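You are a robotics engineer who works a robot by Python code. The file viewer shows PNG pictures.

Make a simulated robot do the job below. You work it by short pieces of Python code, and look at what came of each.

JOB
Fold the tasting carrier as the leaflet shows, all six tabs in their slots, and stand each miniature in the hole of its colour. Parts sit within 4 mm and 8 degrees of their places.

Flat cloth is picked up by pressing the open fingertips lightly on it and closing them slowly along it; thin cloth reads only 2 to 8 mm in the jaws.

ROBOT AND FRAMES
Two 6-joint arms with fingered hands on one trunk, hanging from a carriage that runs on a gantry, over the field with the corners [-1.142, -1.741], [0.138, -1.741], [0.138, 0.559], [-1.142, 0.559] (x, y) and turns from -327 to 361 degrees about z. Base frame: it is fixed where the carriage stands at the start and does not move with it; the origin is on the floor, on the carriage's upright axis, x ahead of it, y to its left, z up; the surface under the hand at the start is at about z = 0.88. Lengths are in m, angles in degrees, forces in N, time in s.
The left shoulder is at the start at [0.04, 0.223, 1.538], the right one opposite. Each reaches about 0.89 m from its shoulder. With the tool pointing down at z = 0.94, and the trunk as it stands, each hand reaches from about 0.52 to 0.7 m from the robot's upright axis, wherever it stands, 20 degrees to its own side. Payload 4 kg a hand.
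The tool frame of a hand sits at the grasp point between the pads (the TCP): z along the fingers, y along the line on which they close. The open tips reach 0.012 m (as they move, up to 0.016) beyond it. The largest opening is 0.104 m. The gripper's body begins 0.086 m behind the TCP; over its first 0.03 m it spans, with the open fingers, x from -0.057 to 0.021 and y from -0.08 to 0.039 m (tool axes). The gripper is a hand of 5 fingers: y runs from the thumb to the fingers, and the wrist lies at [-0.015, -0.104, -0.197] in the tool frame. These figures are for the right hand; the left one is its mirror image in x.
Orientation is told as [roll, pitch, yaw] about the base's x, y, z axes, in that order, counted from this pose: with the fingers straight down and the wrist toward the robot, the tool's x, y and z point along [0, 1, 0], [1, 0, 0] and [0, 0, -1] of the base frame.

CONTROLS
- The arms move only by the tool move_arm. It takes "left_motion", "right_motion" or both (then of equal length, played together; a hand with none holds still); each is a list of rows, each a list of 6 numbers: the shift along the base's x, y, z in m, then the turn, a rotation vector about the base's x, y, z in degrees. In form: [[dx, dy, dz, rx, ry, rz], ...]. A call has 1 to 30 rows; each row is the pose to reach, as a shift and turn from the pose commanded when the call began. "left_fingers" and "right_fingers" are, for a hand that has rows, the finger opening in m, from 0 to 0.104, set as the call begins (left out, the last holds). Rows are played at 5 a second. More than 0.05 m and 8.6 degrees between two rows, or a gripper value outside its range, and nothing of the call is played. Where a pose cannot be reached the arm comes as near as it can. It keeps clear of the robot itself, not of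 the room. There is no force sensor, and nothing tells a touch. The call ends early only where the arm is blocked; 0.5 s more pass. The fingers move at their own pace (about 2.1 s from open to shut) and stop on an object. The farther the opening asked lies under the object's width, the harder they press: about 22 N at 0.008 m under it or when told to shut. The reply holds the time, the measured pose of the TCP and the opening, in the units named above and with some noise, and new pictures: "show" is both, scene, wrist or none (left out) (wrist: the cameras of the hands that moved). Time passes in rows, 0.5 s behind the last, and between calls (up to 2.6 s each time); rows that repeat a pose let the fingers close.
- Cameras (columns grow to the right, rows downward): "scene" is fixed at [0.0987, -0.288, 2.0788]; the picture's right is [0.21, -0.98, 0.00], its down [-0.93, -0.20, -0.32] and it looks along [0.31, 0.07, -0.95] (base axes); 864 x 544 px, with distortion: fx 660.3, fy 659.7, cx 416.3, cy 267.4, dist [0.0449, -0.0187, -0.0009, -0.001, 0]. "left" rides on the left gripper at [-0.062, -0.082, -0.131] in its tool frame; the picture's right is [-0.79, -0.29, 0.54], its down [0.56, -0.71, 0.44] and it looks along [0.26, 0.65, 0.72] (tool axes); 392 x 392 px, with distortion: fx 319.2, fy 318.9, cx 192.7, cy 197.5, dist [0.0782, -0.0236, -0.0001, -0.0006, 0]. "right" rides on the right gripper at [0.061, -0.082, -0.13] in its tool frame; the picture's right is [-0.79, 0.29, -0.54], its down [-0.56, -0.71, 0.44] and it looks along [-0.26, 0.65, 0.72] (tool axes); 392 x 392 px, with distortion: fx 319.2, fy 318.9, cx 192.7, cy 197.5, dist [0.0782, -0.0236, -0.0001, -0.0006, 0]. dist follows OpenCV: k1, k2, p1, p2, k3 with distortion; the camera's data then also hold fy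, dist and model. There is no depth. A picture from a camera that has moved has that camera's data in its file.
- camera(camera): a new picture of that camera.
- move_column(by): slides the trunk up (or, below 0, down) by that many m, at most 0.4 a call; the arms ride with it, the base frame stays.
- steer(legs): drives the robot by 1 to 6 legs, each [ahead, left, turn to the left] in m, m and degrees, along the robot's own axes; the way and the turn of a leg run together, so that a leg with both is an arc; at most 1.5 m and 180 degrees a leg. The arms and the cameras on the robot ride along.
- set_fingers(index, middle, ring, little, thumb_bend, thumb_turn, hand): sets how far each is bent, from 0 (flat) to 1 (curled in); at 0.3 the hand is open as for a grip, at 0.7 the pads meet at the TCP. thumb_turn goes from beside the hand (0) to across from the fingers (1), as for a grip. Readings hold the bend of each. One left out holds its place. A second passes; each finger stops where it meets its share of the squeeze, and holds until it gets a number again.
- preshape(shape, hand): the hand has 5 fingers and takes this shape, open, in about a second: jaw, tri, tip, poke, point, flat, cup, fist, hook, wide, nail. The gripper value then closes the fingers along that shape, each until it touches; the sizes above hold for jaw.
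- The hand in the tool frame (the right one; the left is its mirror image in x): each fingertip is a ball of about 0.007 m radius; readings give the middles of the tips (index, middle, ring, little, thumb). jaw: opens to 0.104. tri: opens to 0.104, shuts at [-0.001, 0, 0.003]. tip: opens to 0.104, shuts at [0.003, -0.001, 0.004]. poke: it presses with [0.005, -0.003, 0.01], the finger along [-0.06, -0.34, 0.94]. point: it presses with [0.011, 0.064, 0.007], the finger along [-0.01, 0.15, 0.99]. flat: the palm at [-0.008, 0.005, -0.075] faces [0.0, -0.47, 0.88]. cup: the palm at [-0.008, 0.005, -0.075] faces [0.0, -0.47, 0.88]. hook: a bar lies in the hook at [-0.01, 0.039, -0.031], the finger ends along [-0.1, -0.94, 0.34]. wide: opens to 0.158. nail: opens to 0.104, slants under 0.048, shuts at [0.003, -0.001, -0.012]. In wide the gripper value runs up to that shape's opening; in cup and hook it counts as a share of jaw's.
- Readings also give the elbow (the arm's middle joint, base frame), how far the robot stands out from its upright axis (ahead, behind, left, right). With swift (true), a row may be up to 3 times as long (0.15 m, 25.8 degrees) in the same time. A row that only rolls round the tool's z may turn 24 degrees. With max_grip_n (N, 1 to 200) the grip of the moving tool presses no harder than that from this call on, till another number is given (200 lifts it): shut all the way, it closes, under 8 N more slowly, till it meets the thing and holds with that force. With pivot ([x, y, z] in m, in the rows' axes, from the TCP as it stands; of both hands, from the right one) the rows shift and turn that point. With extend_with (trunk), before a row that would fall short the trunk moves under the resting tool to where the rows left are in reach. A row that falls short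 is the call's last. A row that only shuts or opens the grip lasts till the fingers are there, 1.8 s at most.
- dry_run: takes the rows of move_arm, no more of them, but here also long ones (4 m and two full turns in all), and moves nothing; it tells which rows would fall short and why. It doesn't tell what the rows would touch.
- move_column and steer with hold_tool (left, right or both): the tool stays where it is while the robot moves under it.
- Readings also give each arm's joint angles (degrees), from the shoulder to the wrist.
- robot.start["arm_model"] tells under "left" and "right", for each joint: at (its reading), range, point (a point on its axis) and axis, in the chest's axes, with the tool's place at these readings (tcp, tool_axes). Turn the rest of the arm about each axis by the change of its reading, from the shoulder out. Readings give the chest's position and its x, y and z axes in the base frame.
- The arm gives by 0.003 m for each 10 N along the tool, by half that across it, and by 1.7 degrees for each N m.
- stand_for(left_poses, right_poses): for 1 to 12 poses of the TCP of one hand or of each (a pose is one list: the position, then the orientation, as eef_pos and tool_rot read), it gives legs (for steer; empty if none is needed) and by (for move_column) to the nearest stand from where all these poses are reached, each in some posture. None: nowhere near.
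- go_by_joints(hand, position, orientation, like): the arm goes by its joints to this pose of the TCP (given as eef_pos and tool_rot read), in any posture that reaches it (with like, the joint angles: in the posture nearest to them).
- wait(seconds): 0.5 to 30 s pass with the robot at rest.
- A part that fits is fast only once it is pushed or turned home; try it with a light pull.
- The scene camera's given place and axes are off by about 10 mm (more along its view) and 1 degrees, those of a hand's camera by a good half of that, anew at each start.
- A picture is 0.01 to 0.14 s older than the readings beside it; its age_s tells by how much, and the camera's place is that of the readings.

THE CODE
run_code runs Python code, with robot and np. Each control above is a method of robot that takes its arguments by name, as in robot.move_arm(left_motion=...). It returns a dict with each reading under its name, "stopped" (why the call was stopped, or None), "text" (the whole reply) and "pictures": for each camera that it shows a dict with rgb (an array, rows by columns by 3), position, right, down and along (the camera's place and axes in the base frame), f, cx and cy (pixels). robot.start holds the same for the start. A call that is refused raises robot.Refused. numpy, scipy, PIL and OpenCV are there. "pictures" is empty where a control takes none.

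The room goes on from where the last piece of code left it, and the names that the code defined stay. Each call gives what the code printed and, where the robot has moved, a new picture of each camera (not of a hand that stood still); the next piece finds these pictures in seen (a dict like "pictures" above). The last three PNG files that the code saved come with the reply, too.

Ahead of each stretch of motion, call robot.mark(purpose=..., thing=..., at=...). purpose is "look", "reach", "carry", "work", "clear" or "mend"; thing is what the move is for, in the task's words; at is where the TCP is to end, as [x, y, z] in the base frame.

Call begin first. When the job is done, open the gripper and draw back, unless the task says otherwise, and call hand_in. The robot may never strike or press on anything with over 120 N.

Request:
begin()

```text
The code runs in /workdir/runs/start0.
time: 0.0
left_eef_pos: [0.5922, 0.4254, 1.0764]
left_tool_rot: [-0.1, 0.0, 0.0]
left_opening: 0.1034
left_shape: jaw
left_bend: [0.3, 0.3, 0.3, 0.3, 0.3, 0.98]
left_fingertips: [[-0.0112, 0.0585, 0.0033], [0.0108, 0.0586, 0.0039], [0.0312, 0.0584, 0.0006], [0.0551, 0.0549, -0.0182], [0.0003, -0.058, 0.0021]]
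left_joint angles: [21.2, 20.8, 0.0, 78.6, 22.4, -63.6, -4.5]
left_elbow: [0.1853, 0.3437, 1.2473]
right_eef_pos: [0.3163, -0.4384, 1.0733]
right_tool_rot: [-0.1, 0.0, 0.0]
right_opening: 0.1037
right_shape: jaw
right_bend: [0.3, 0.3, 0.3, 0.3, 0.3, 0.98]
right_fingertips: [[0.011, 0.0586, 0.0036], [-0.0089, 0.0589, 0.0042], [-0.0311, 0.0589, -0.0004], [-0.0555, 0.0552, -0.0175], [0.0, -0.0584, 0.0017]]
right_joint angles: [-52.4, 67.3, 0.0, 118.8, 1.2, -29.1, 66.2]
right_elbow: [-0.0475, -0.5386, 1.4338]
trunk travel left (down, up): [-0.711, 0.089]
robot x, y, heading: [-0.0006, -0.0024, 0.1]
stands out: [0.668, 0.119, 0.487, 0.619]
chest position: [-0.0009, 0.001, 1.5383]
chest axes: [[1.0, 0.0, 0.0], [0.0, 1.0, 0.0], [0.0, 0.0, 1.0]]
at 0 s; pictures: scene, right, left
```

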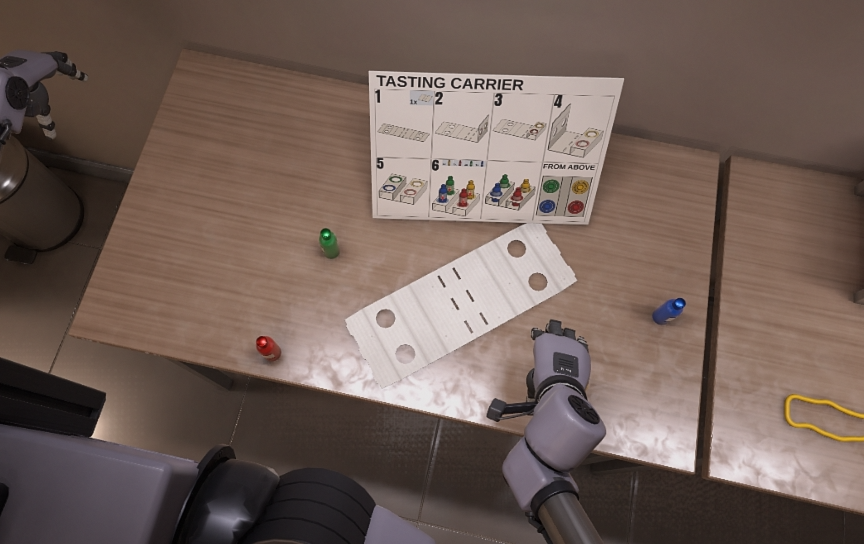

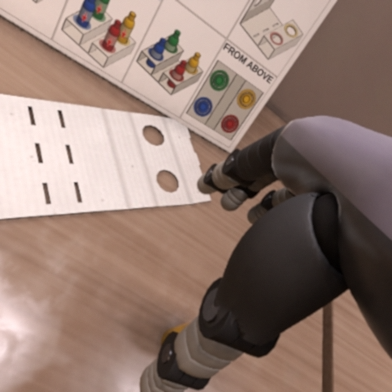

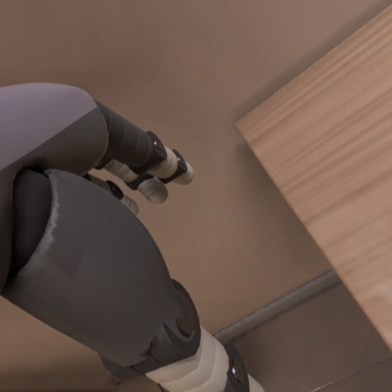

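```python
import cv2, os
from PIL import Image
print(robot.start.keys())
P=robot.start['pictures']
for k,v in P.items():
    print(k,{a:(b if a!='rgb' else b.shape) for a,b in v.items()})
def save(name,img): Image.fromarray(img).save(name)
def crop(img,x0,y0,x1,y1,s):
    return cv2.resize(img[y0:y1,x0:x1],None,fx=s,fy=s,interpolation=cv2.INTER_CUBIC)
sc=P['scene']['rgb']
save('a.png',crop(sc,360,60,640,235,5))
save('b.png',crop(sc,330,205,600,400,5))
save('c.png',crop(P['right']['rgb'],0,0,392,392,3))
print(robot.start['arm_model'])
print(os.listdir('.'))
```

```text
dict_keys(['stopped', 'text', 'time', 'left_eef_pos', 'left_tool_rot', 'left_opening', 'left_shape', 'left_bend', 'left_fingertips', 'left_joint angles', 'left_elbow', 'right_eef_pos', 'right_tool_rot', 'right_opening', 'right_shape', 'right_bend', 'right_fingertips', 'right_joint angles', 'right_elbow', 'trunk travel left (down, up)', 'robot x, y, heading', 'stands out', 'chest position', 'chest axes', 'pictures', 'arm_model'])
scene {'position': array([ 0.0987, -0.288 ,  2.0788]), 'right': array([ 0.2066, -0.9784,  0.    ]), 'down': array([-0.9284, -0.1961, -0.3156]), 'along': array([ 0.3088,  0.0652, -0.9489]), 'f': 660.3, 'cx': 416.3, 'cy': 267.4, 'fy': 659.7, 'dist': array([ 0.0449, -0.0187, -0.0009, -0.001 ,  0.    ]), 'model': 'radial', 'age_s': 0.109, 'rgb': (544, 864, 3)}
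right {'position': array([ 0.2327, -0.3772,  1.2037]), 'right': array([ 0.2891, -0.7886,  0.5428]), 'down': array([-0.7065, -0.5583, -0.4349]), 'along': array([ 0.6459, -0.2577, -0.7186]), 'f': 319.2, 'cx': 192.7, 'cy': 197.5, 'fy': 318.9, 'dist': array([ 0.0782, -0.0236, -0.0001, -0.0006,  0.    ]), 'model': 'radial', 'age_s': 0.089, 'rgb': (392, 392, 3)}
left {'position': array([0.5099, 0.3628, 1.2084]), 'right': array([-0.2884, -0.7891, -0.5423]), 'down': array([-0.7062,  0.5578, -0.4361]), 'along': array([ 0.6466,  0.2572, -0.7182]), 'f': 319.2, 'cx': 192.7, 'cy': 197.5, 'fy': 318.9, 'dist': array([ 0.0782, -0.0236, -0.0001, -0.0006,  0.    ]), 'model': 'radial', 'age_s': 0.091, 'rgb': (392, 392, 3)}
{'left': {'at': [21.2, 20.79, 0.0, 78.6, 22.41, -63.6, -4.49], 'range': [[-66.0, 170.0], [-23.0, 147.0], [0.0, 0.0], [2.0, 144.0], [-164.0, 164.0], [-115.0, 115.0], [-172.0, 172.0]], 'point': [[0.04, 0.1524, 0.0], [0.04, 0.223, 0.0], [0.0749, 0.2596, -0.09], [0.1846, 0.3451, -0.289], [0.286, 0.3626, -0.299], [0.4881, 0.4397, -0.2637], [0.5212, 0.4397, -0.3076]], 'axis': [[0.0, -1.0, 0.0], [0.9323, 0.0, 0.3617], [0.0, 0.0, 0.0], [0.1284, -0.9349, -0.3309], [-0.9807, -0.0702, -0.1822], [0.0625, -0.9969, 0.0471], [-0.6018, 0.0, 0.7986]], 'slides': [False, False, False, False, False, False, False], 'tcp': [0.5925, 0.4247, -0.4609], 'tool_axes': [[-0.0001, 1.0, -0.0001], [1.0, 0.0001, 0.0], [0.0, -0.0001, -1.0]]}, 'right': {'at': [-52.39, 67.3, 0.0, 118.85, 1.21, -29.08, 66.25], 'range': [[-66.0, 170.0], [-23.0, 147.0], [0.0, 0.0], [2.0, 144.0], [-164.0, 164.0], [-115.0, 115.0], [-172.0, 172.0]], 'point': [[0.04, -0.1523, 0.0], [0.04, -0.223, 0.0], [0.0084, -0.3182, -0.0243], [-0.0467, -0.5405, -0.105], [0.0215, -0.5209, -0.1802], [0.2105, -0.4526, -0.2676], [0.2436, -0.4526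, -0.3115]], 'axis': [[0.0, -1.0, 0.0], [-0.6103, 0.0, 0.7922], [0.0, 0.0, 0.0], [0.7308, -0.3859, 0.563], [0.6821, 0.4451, -0.5802], [0.7312, -0.4029, 0.5505], [0.6016, 0.0004, -0.7988]], 'slides': [False, False, False, False, False, False, False], 'tcp': [0.3149, -0.4376, -0.4649], 'tool_axes': [[-0.0002, 1.0, 0.0004], [1.0, 0.0002, -0.0003], [-0.0003, 0.0004, -1.0]]}}
['now.json', '.link', '.new', 'a.png', '.mark', 'c.png', '.shown', 'printed.txt', 'pics', 'b.png']
at 0 s; pictures: a.png, b.png, c.png
```

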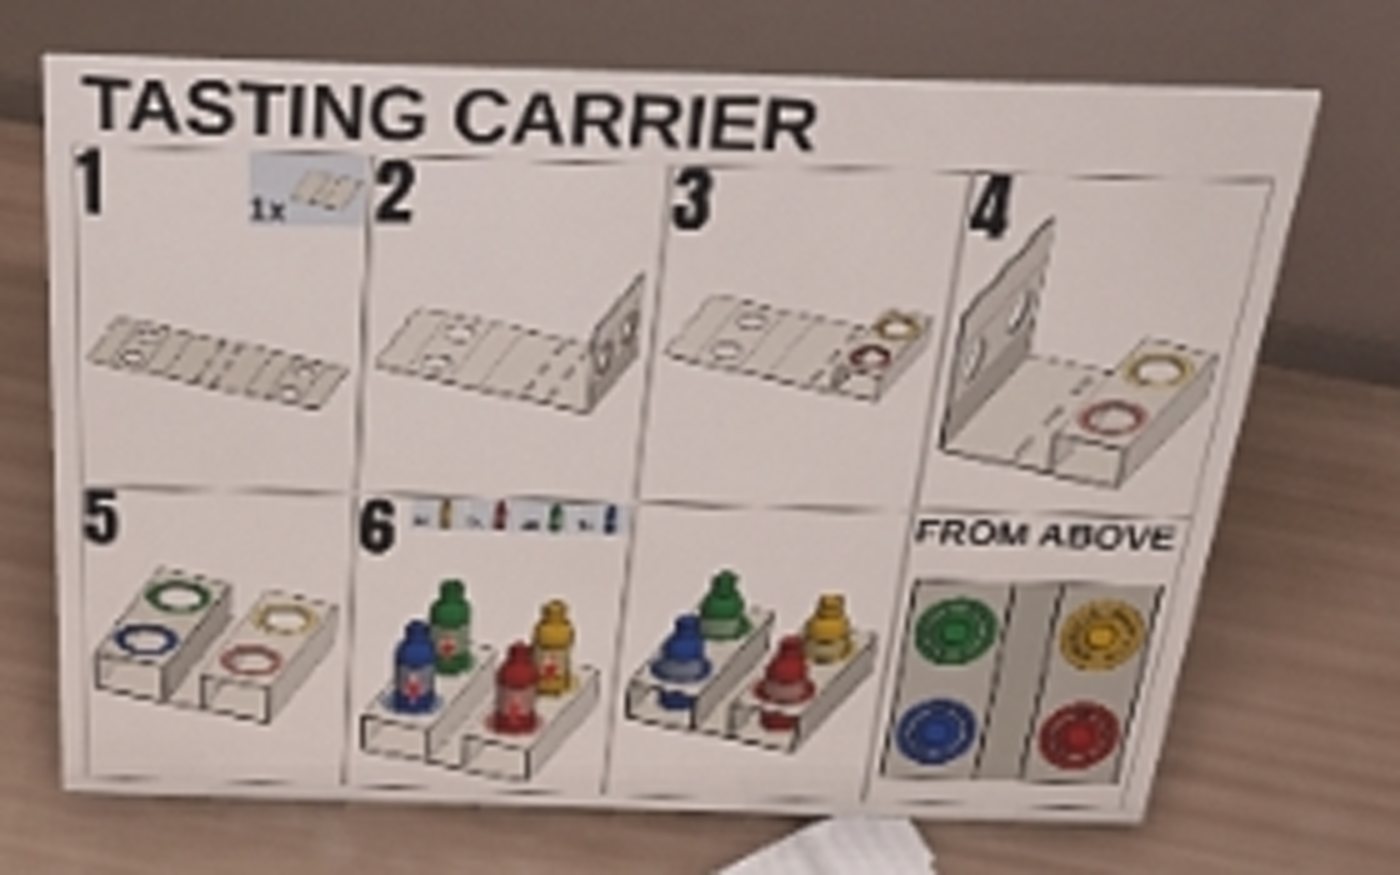

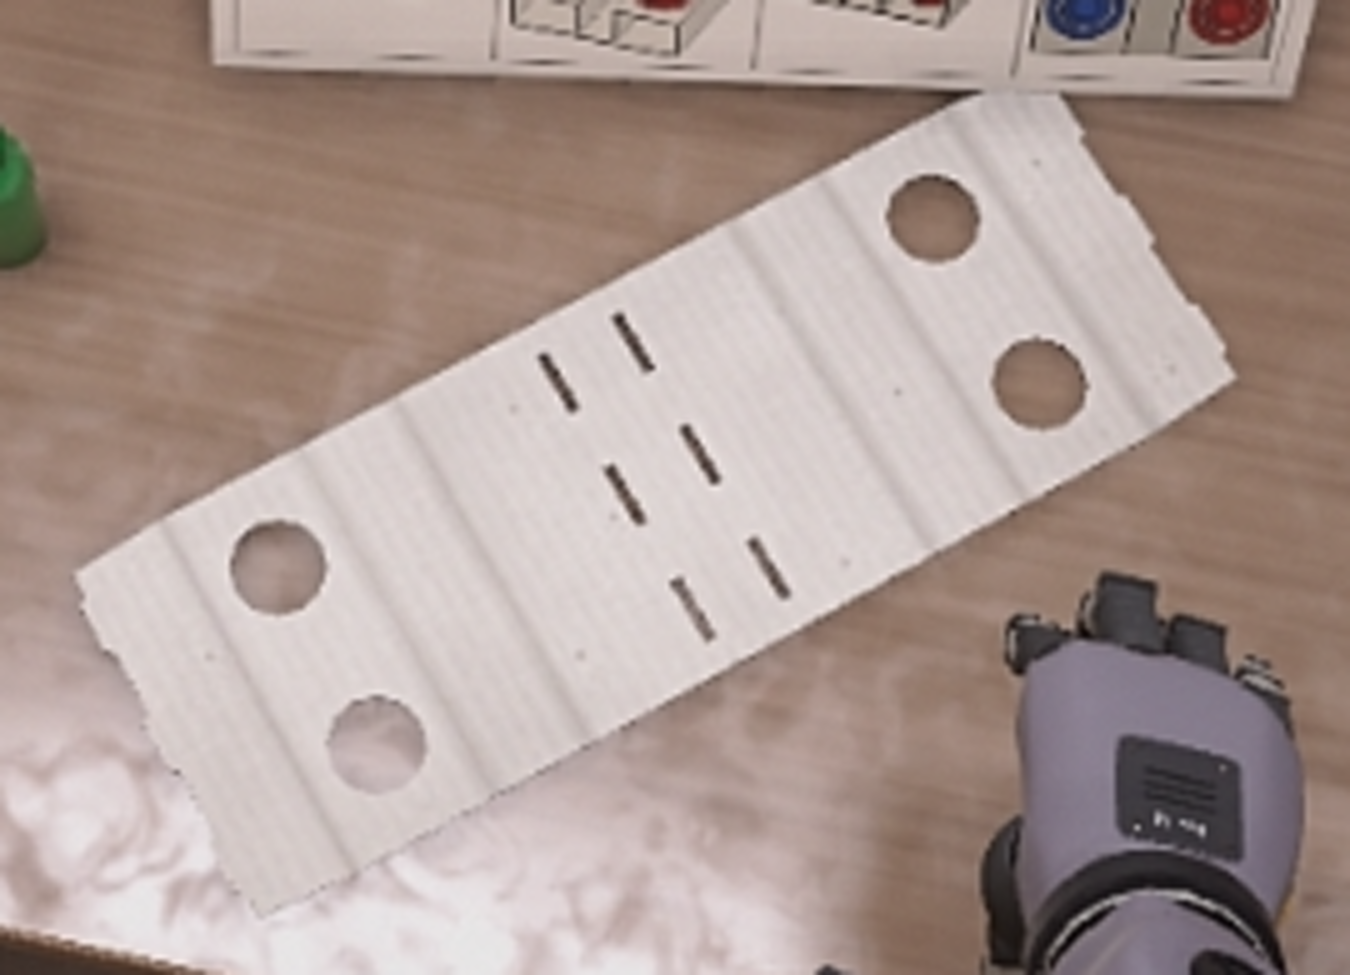

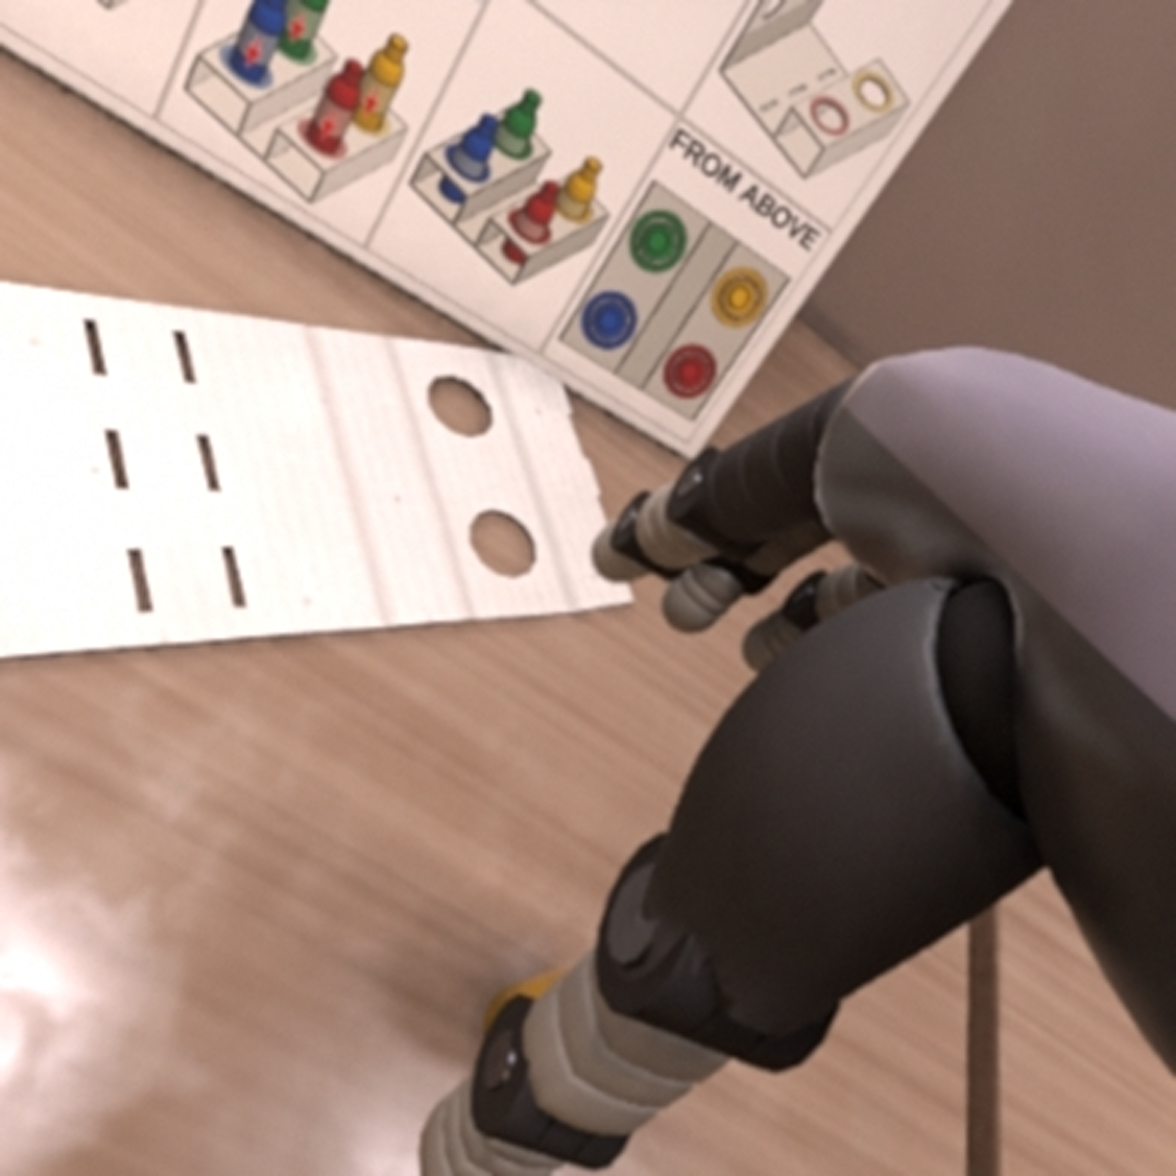

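```python
def K(c): return np.array([[c['f'],0,c['cx']],[0,c.get('fy',c['f']),c['cy']],[0,0,1.]])
def Rc(c): return np.array([c['right'],c['down'],c['along']],float)
def ray(c,uv):
    uv=np.array(uv,float).reshape(-1,1,2)
    n=cv2.undistortPoints(uv,K(c),np.array(c['dist'],float)).reshape(-1,2)
    d=np.c_[n,np.ones(len(n))]@Rc(c)
    return d/np.linalg.norm(d,axis=1,keepdims=True)
def onz(c,uv,z):
    d=ray(c,uv); p=np.array(c['position'])
    return p+d*((z-p[2])/d[:,2])[:,None]
def proj(c,X):
    X=np.array(X,float).reshape(-1,3)
    Y=(X-np.array(c['position']))@Rc(c).T
    uv,_=cv2.projectPoints(Y,np.zeros(3),np.zeros(3),K(c),np.array(c['dist'],float))
    return uv.reshape(-1,2)
def avg(cam,n=8):
    L=[robot.camera(camera=cam) for i in range(n)]
    c=dict(L[-1]['pictures'][cam])
    c['rgb']=np.clip(np.mean([l['pictures'][cam]['rgb'].astype(float) for l in L],0)+.5,0,255).astype(np.uint8)
    for k in ['position','right','down','along']:
        c[k]=np.mean([l['pictures'][cam][k] for l in L],0)
    return c,L[-1]
S0,r=avg('scene',6); print(r['time'])
R0,r=avg('right',6); print(r['time'])
def topview(c,z,x0,x1,y0,y1,res):
    # picture: up=+x, right=-y
    xs=np.arange(x1,x0,-res); ys=np.arange(y1,y0,-res)
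    X,Y=np.meshgrid(xs,ys,indexing='ij')
    uv=proj(c,np.c_[X.ravel(),Y.ravel(),np.full(X.size,z)]).reshape(X.shape+(2,)).astype(np.float32)
    return cv2.remap(c['rgb'],uv[...,0],uv[...,1],cv2.INTER_CUBIC)
np.set_printoptions(precision=4,suppress=True,linewidth=160)
b=lambda u,v:(330+(u+.5)/5-.5,205+(v+.5)/5-.5)
pts=dict(cA=b(76,572),cB=b(262,918),cC=b(1238,378),cD=b(1050,75),h1=b(278,567),h2=b(376,744),h3=b(933,218),h4=b(1039,384),
 s1=b(558,382),s2=b(624,494),s3=b(692,609),s4=b(633,341),s5=b(700,454),s6=b(769,568))
for k,v in pts.items(): print(k,onz(S0,v,0.882)[0])
for k,v in dict(green=(331,250),red=(272,354),blue=(661,316),lL=(373,218),lR=(589,224),tFL=(69,335),tBL=(183,49),tBR=(719,153),tFR=(695,472)).items(): print(k,onz(S0,v,0.88)[0])
save('a.png',topview(S0,0.882,0.15,0.85,-0.8,0.35,0.001))
save('b.png',topview(S0,0.882,0.22,0.62,-0.58,-0.1,0.0004))
save('c.png',topview(R0,0.882,0.22,0.62,-0.58,-0.1,0.0004))
```

```text
Traceback (most recent call last):
  File "code2", line 24, in <module>
    S0,r=avg('scene',6); print(r['time'])
                               ~^^^^^^^^
KeyError: 'time'
at 3 s; pictures: none, as the robot has not moved
```

```python
print(r.keys(), r['text'])
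R0,r=avg('right',6)
def topview(c,z,x0,x1,y0,y1,res):
    # picture: up=+x, right=-y
    xs=np.arange(x1,x0,-res); ys=np.arange(y1,y0,-res)
    X,Y=np.meshgrid(xs,ys,indexing='ij')
    uv=proj(c,np.c_[X.ravel(),Y.ravel(),np.full(X.size,z)]).reshape(X.shape+(2,)).astype(np.float32)
    return cv2.remap(c['rgb'],uv[...,0],uv[...,1],cv2.INTER_CUBIC)
np.set_printoptions(precision=4,suppress=True,linewidth=160)
b=lambda u,v:(330+(u+.5)/5-.5,205+(v+.5)/5-.5)
pts=dict(cA=b(76,572),cB=b(262,918),cC=b(1238,378),cD=b(1050,75),h1=b(278,567),h2=b(376,744),h3=b(933,218),h4=b(1039,384),
 s1=b(558,382),s2=b(624,494),s3=b(692,609),s4=b(633,341),s5=b(700,454),s6=b(769,568))
for k,v in pts.items(): print(k,onz(S0,v,0.882)[0])
for k,v in dict(green=(331,250),red=(272,354),blue=(661,316),lL=(373,218),lR=(589,224),tFL=(69,335),tBL=(183,49),tBR=(719,153),tFR=(695,472)).items(): print(k,onz(S0,v,0.88)[0])
save('a.png',topview(S0,0.882,0.15,0.95,-0.9,0.4,0.001))
save('b.png',topview(S0,0.882,0.22,0.62,-0.58,-0.08,0.0004))
save('c.png',topview(R0,0.882,0.22,0.62,-0.58,-0.08,0.0004))
```

```text
dict_keys(['stopped', 'text', 'taken', 'pictures']) taken
cA [ 0.3616 -0.0966  0.882 ]
cB [ 0.2512 -0.1928  0.882 ]
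cC [ 0.5261 -0.5093  0.882 ]
cD [ 0.6343 -0.4212  0.882 ]
h1 [ 0.379  -0.1697  0.882 ]
h2 [ 0.3214 -0.2195  0.882 ]
h3 [ 0.5661 -0.3861  0.882 ]
h4 [ 0.5082 -0.4361  0.882 ]
s1 [ 0.4713 -0.2576  0.882 ]
s2 [ 0.4332 -0.2904  0.882 ]
s3 [ 0.3951 -0.3234  0.882 ]
s4 [ 0.4933 -0.2824  0.882 ]
s5 [ 0.4545 -0.3155  0.882 ]
s6 [ 0.4164 -0.3486  0.882 ]
green [ 0.4895 -0.0374  0.88  ]
red [0.2709 0.0178 0.88  ]
blue [ 0.4894 -0.6704  0.88  ]
lL [ 0.5712 -0.1015  0.88  ]
lR [ 0.6457 -0.5169  0.88  ]
tFL [0.2298 0.3885 0.88  ]
tBL [0.8651 0.3801 0.88  ]
tBR [ 0.8518 -0.7515  0.88  ]
tFR [ 0.2245 -0.7516  0.88  ]
at 5 s; pictures: a.png, b.png, c.png
```

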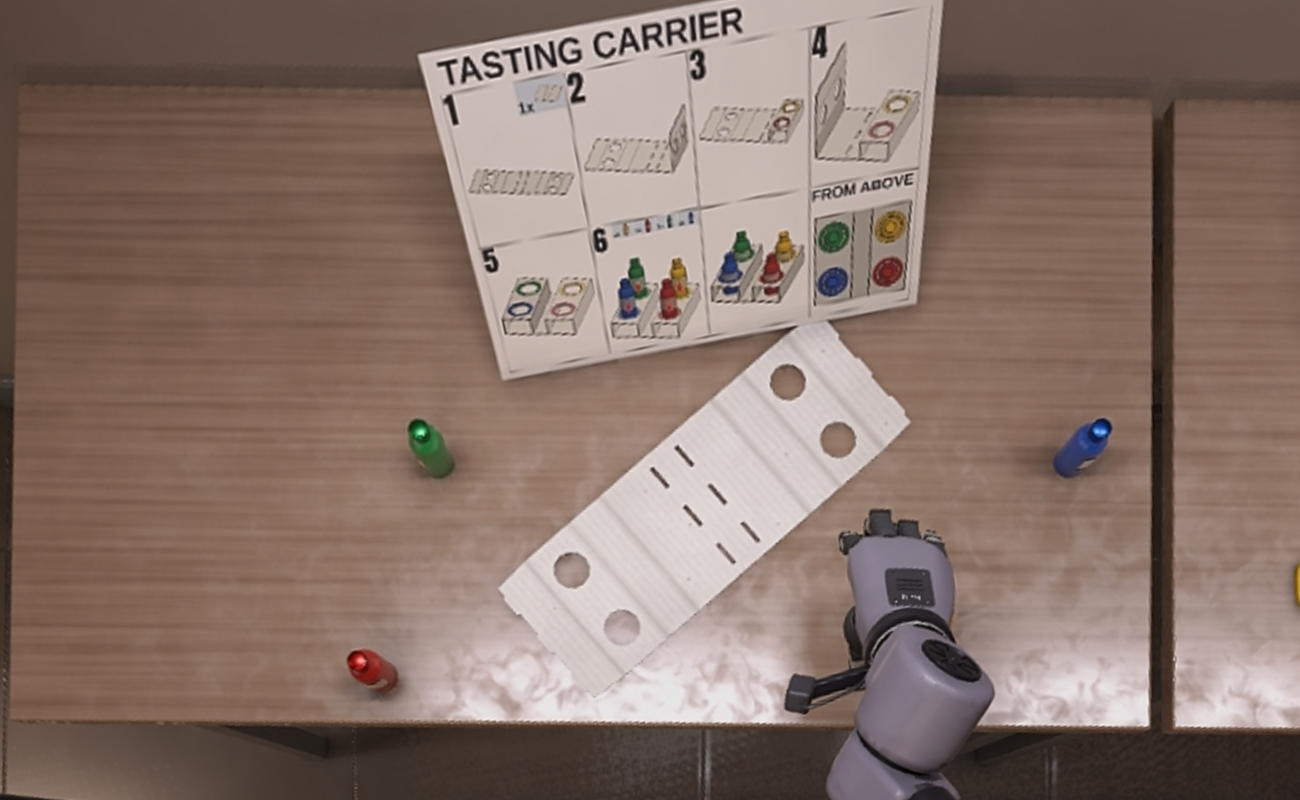

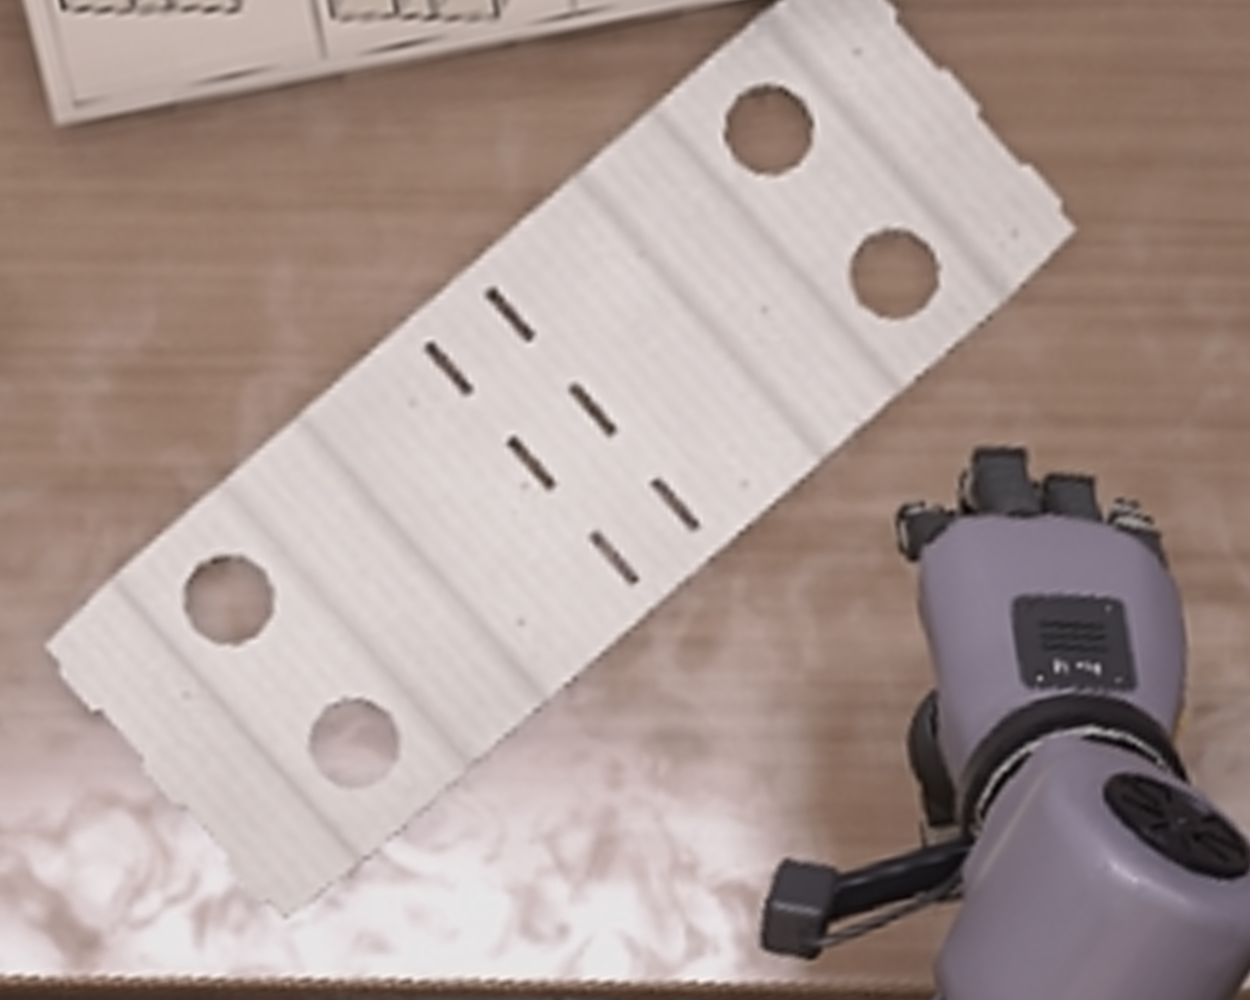

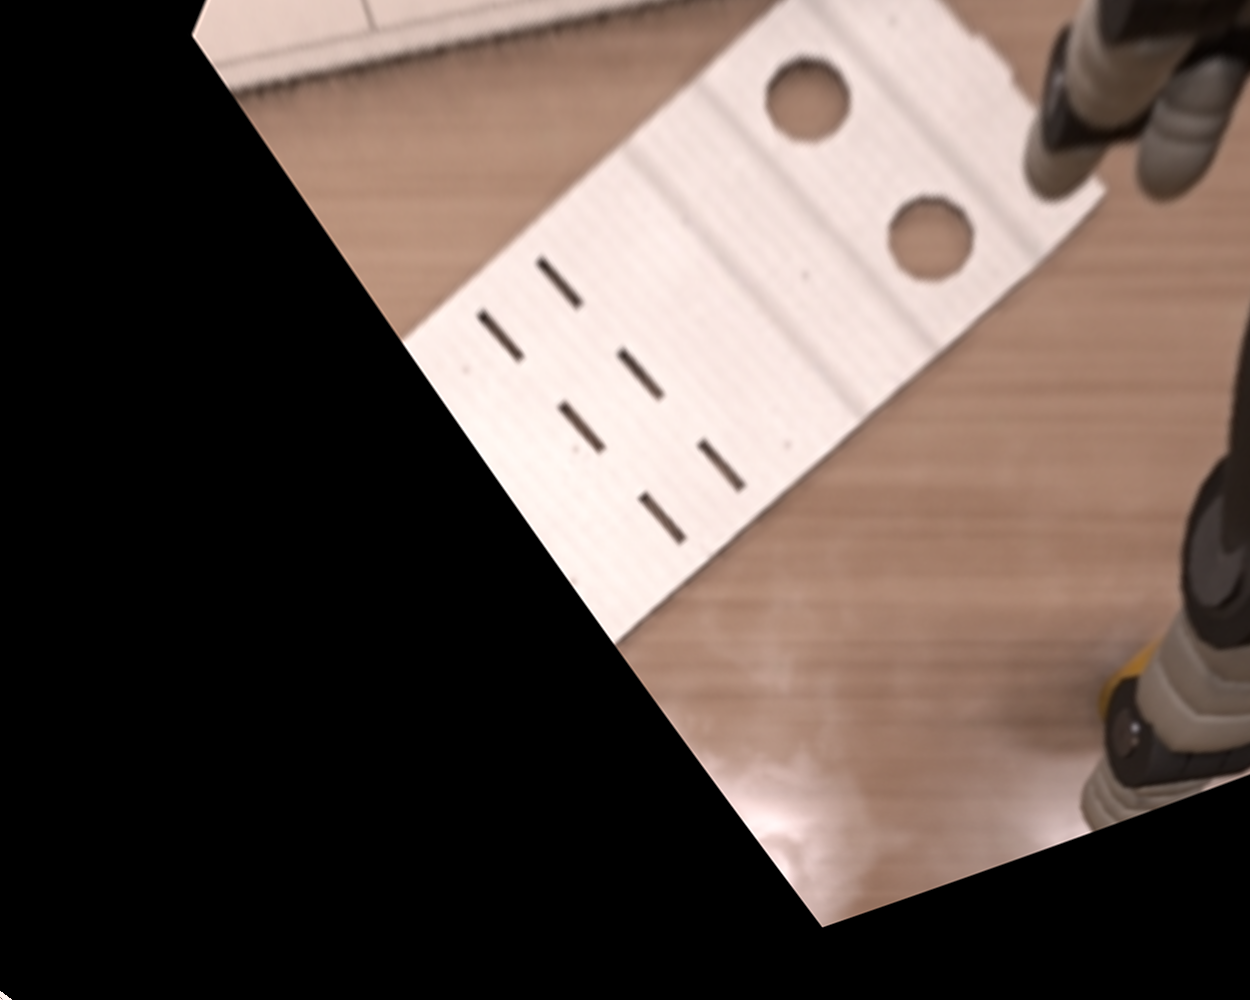

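```python
def bview(c,z,ctr,ang,ur,vr,res,grid=True):
    a=np.radians(ang); U=np.array([np.cos(a),np.sin(a)]); V=np.array([-np.sin(a),np.cos(a)])
    us=np.arange(ur[0],ur[1],res); vs=np.arange(vr[1],vr[0],-res)
    VV,UU=np.meshgrid(vs,us,indexing='ij')
    XY=np.array(ctr)[None,:2]+UU.ravel()[:,None]*U+VV.ravel()[:,None]*V
    uv=proj(c,np.c_[XY,np.full(len(XY),z)]).reshape(UU.shape+(2,)).astype(np.float32)
    im=cv2.remap(c['rgb'],uv[...,0],uv[...,1],cv2.INTER_CUBIC)
    if grid:
        for u in np.arange(np.ceil(ur[0]*100),ur[1]*100):
            x=int(round((u/100-ur[0])/res)); cv2.line(im,(x,0),(x,12 if u%5 else 25),(255,255,0),1)
            if u%5==0: cv2.putText(im,str(int(u*10)),(x-14,40),0,0.5,(255,255,0),1)
        for v in np.arange(np.ceil(vr[0]*100),vr[1]*100):
            y=int(round((vr[1]-v/100)/res)); cv2.line(im,(0,y),(12 if v%5 else 25,y),(255,255,0),1)
            if v%5==0: cv2.putText(im,str(int(v*10)),(28,y+4),0,0.5,(255,255,0),1)
    return im
def stretch(im,lo,hi): return np.clip((im.astype(float)-lo)/(hi-lo)*255,0,255).astype(np.uint8)
sl=np.array([onz(S0,pts['s%d'%i],0.882)[0] for i in range(1,7)]); cS=sl.mean(0)
imS=bview(S0,0.882,cS,-49.2,(-0.24,0.24),(-0.1,0.1),0.0003)
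c3=lambda u,v:((u+.5)/3-.5,(v+.5)/3-.5)
slR=onz(R0,[c3(94,347),c3(117,459),c3(140,580),c3(185,356),c3(208,462),c3(233,576)],0.882); cR=slR.mean(0); print(cS,cR,slR)
imR=bview(R0,0.882,cR,-49.2,(-0.24,0.24),(-0.1,0.1),0.0003)
save('a.png',imS); save('b.png',imR); save('c.png',stretch(imS,120,240))
```

```text
[ 0.4439 -0.303   0.882 ] [ 0.4563 -0.3211  0.882 ] [[ 0.4822 -0.277   0.882 ]
 [ 0.4458 -0.3094  0.882 ]
 [ 0.4091 -0.3416  0.882 ]
 [ 0.5039 -0.3008  0.882 ]
 [ 0.4668 -0.3328  0.882 ]
 [ 0.4301 -0.3649  0.882 ]]
at 5 s; pictures: a.png, b.png, c.png
```

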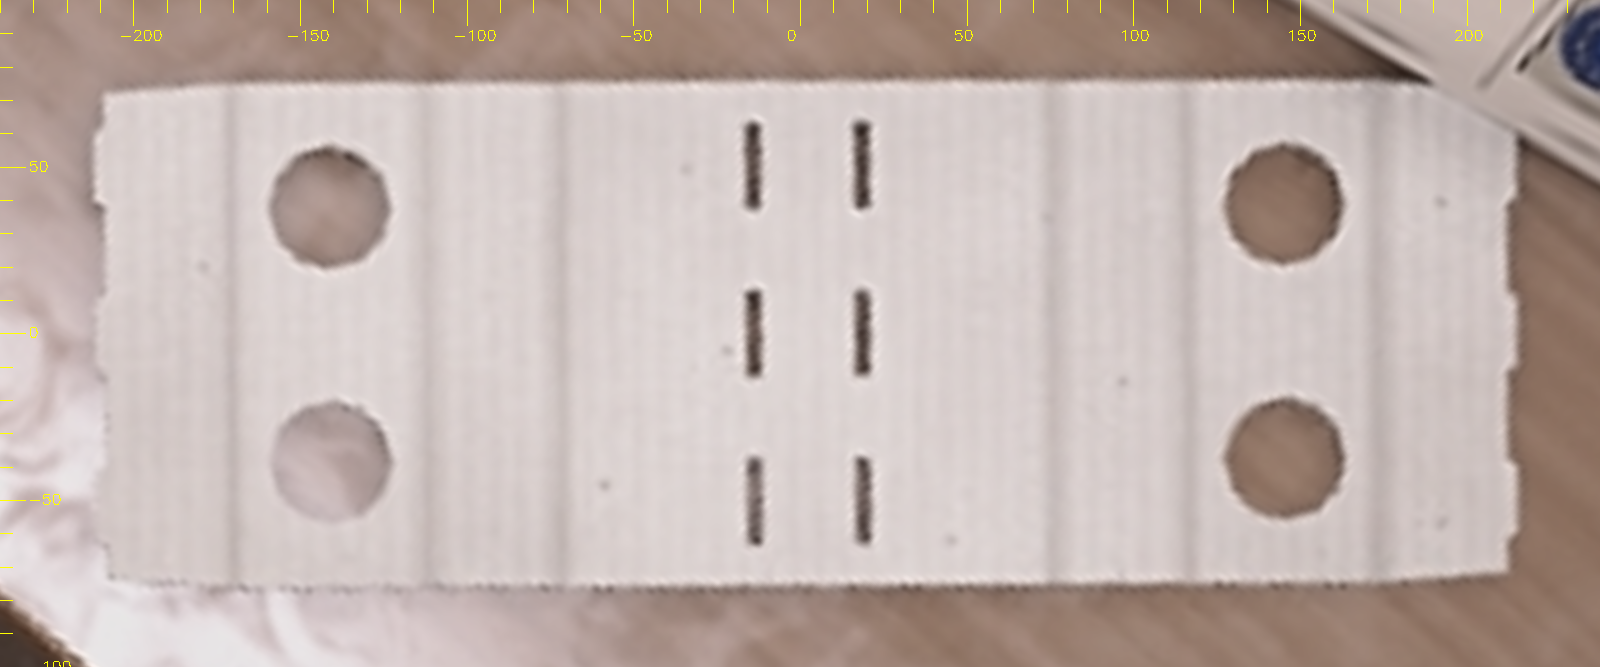

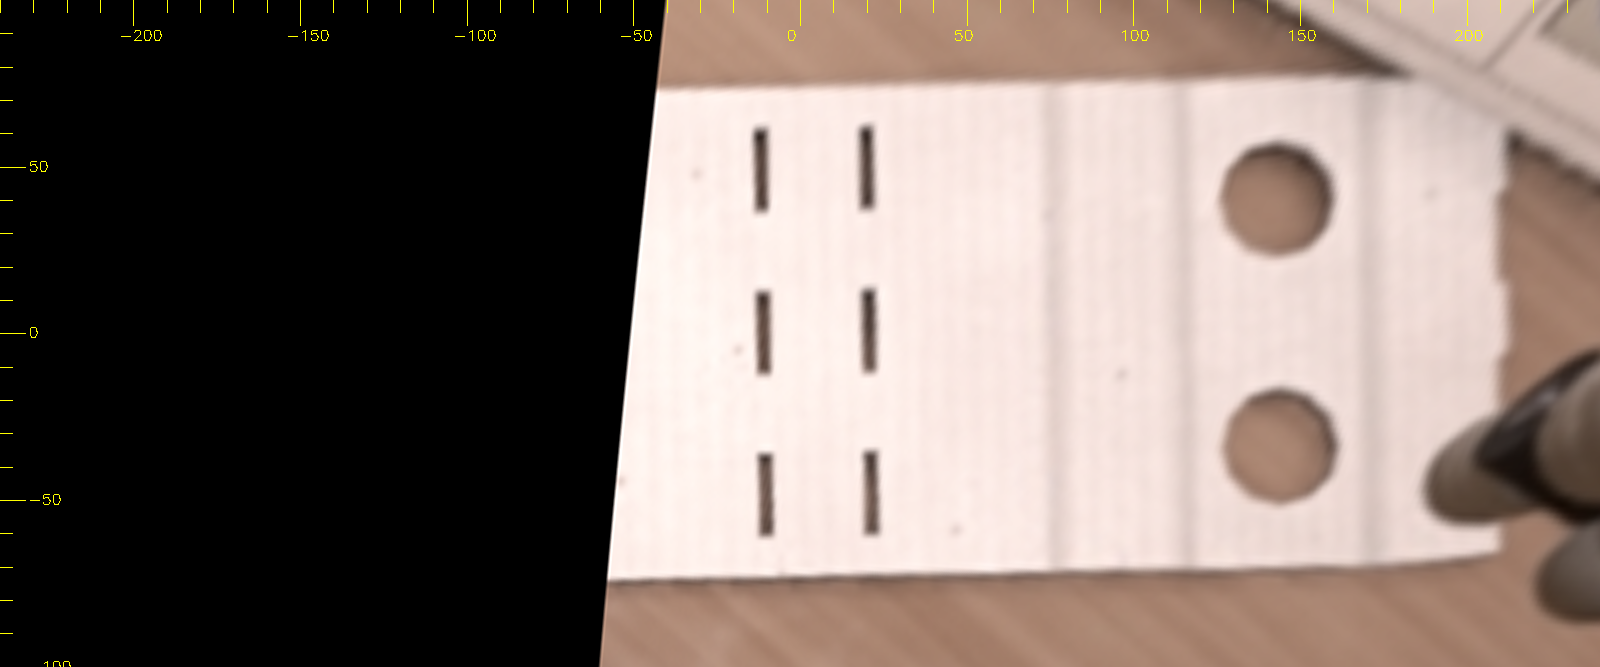

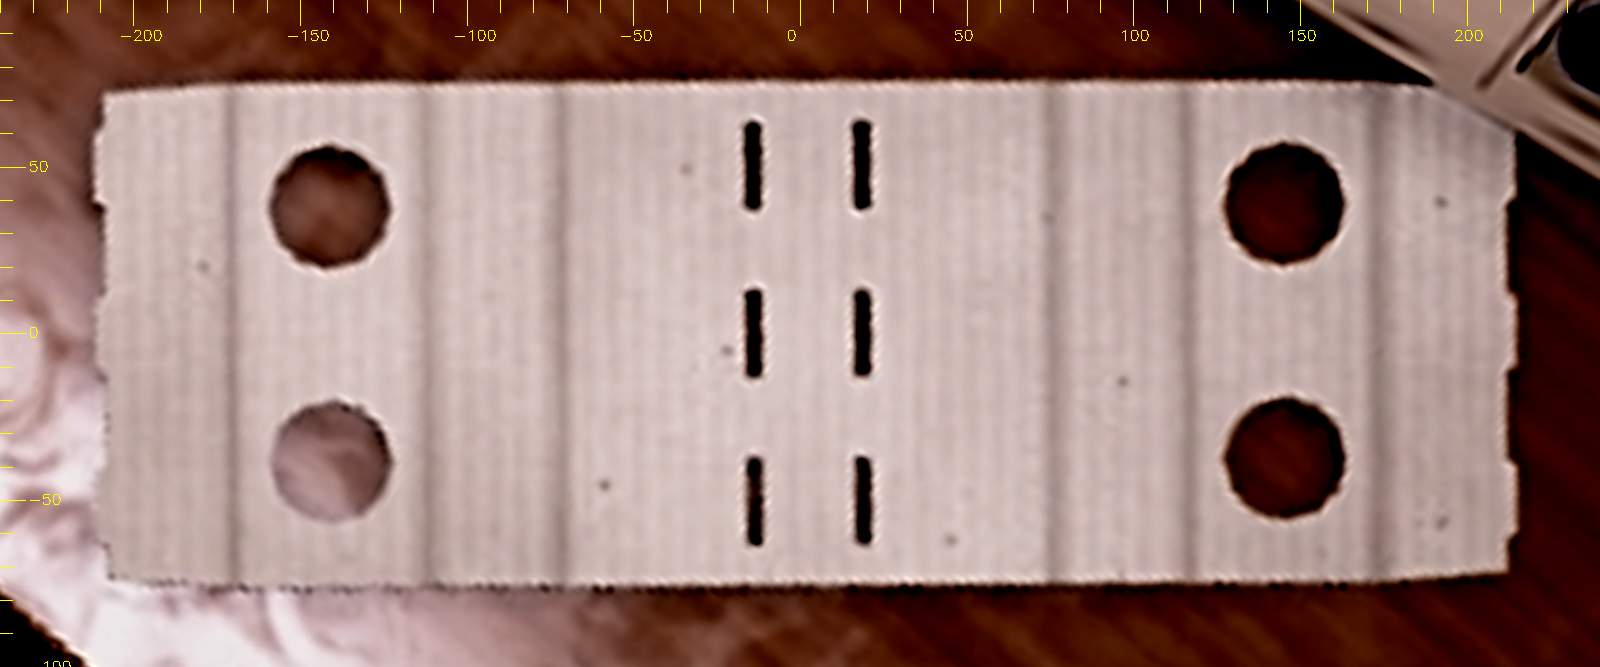

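```python
S1,r=avg('scene',3); R1,r=avg('right',3)
ims=[bview(c,0.882,cS,-49.2,(-0.24,0.24),(-0.1,0.1),0.0004) for c in (P['scene'],S0,S1)]
save('a.png',np.vstack(ims))
ims=[bview(c,0.882,cR,-49.2,(-0.08,0.24),(-0.1,0.1),0.0004) for c in (P['right'],R0,R1)]
save('b.png',np.vstack(ims))
print(P['right']['position'],R0['position'],R1['position'],P['right']['along'],R0['along'],R1['along'])
save('c.png',crop(S1['rgb'],480,195,620,300,9))
```

```text
[ 0.2327 -0.3772  1.2037] [ 0.2327 -0.3772  1.2037] [ 0.2327 -0.3772  1.2037] [ 0.6459 -0.2577 -0.7186] [ 0.6459 -0.2577 -0.7186] [ 0.6459 -0.2577 -0.7186]
at 8 s; pictures: a.png, b.png, c.png
```

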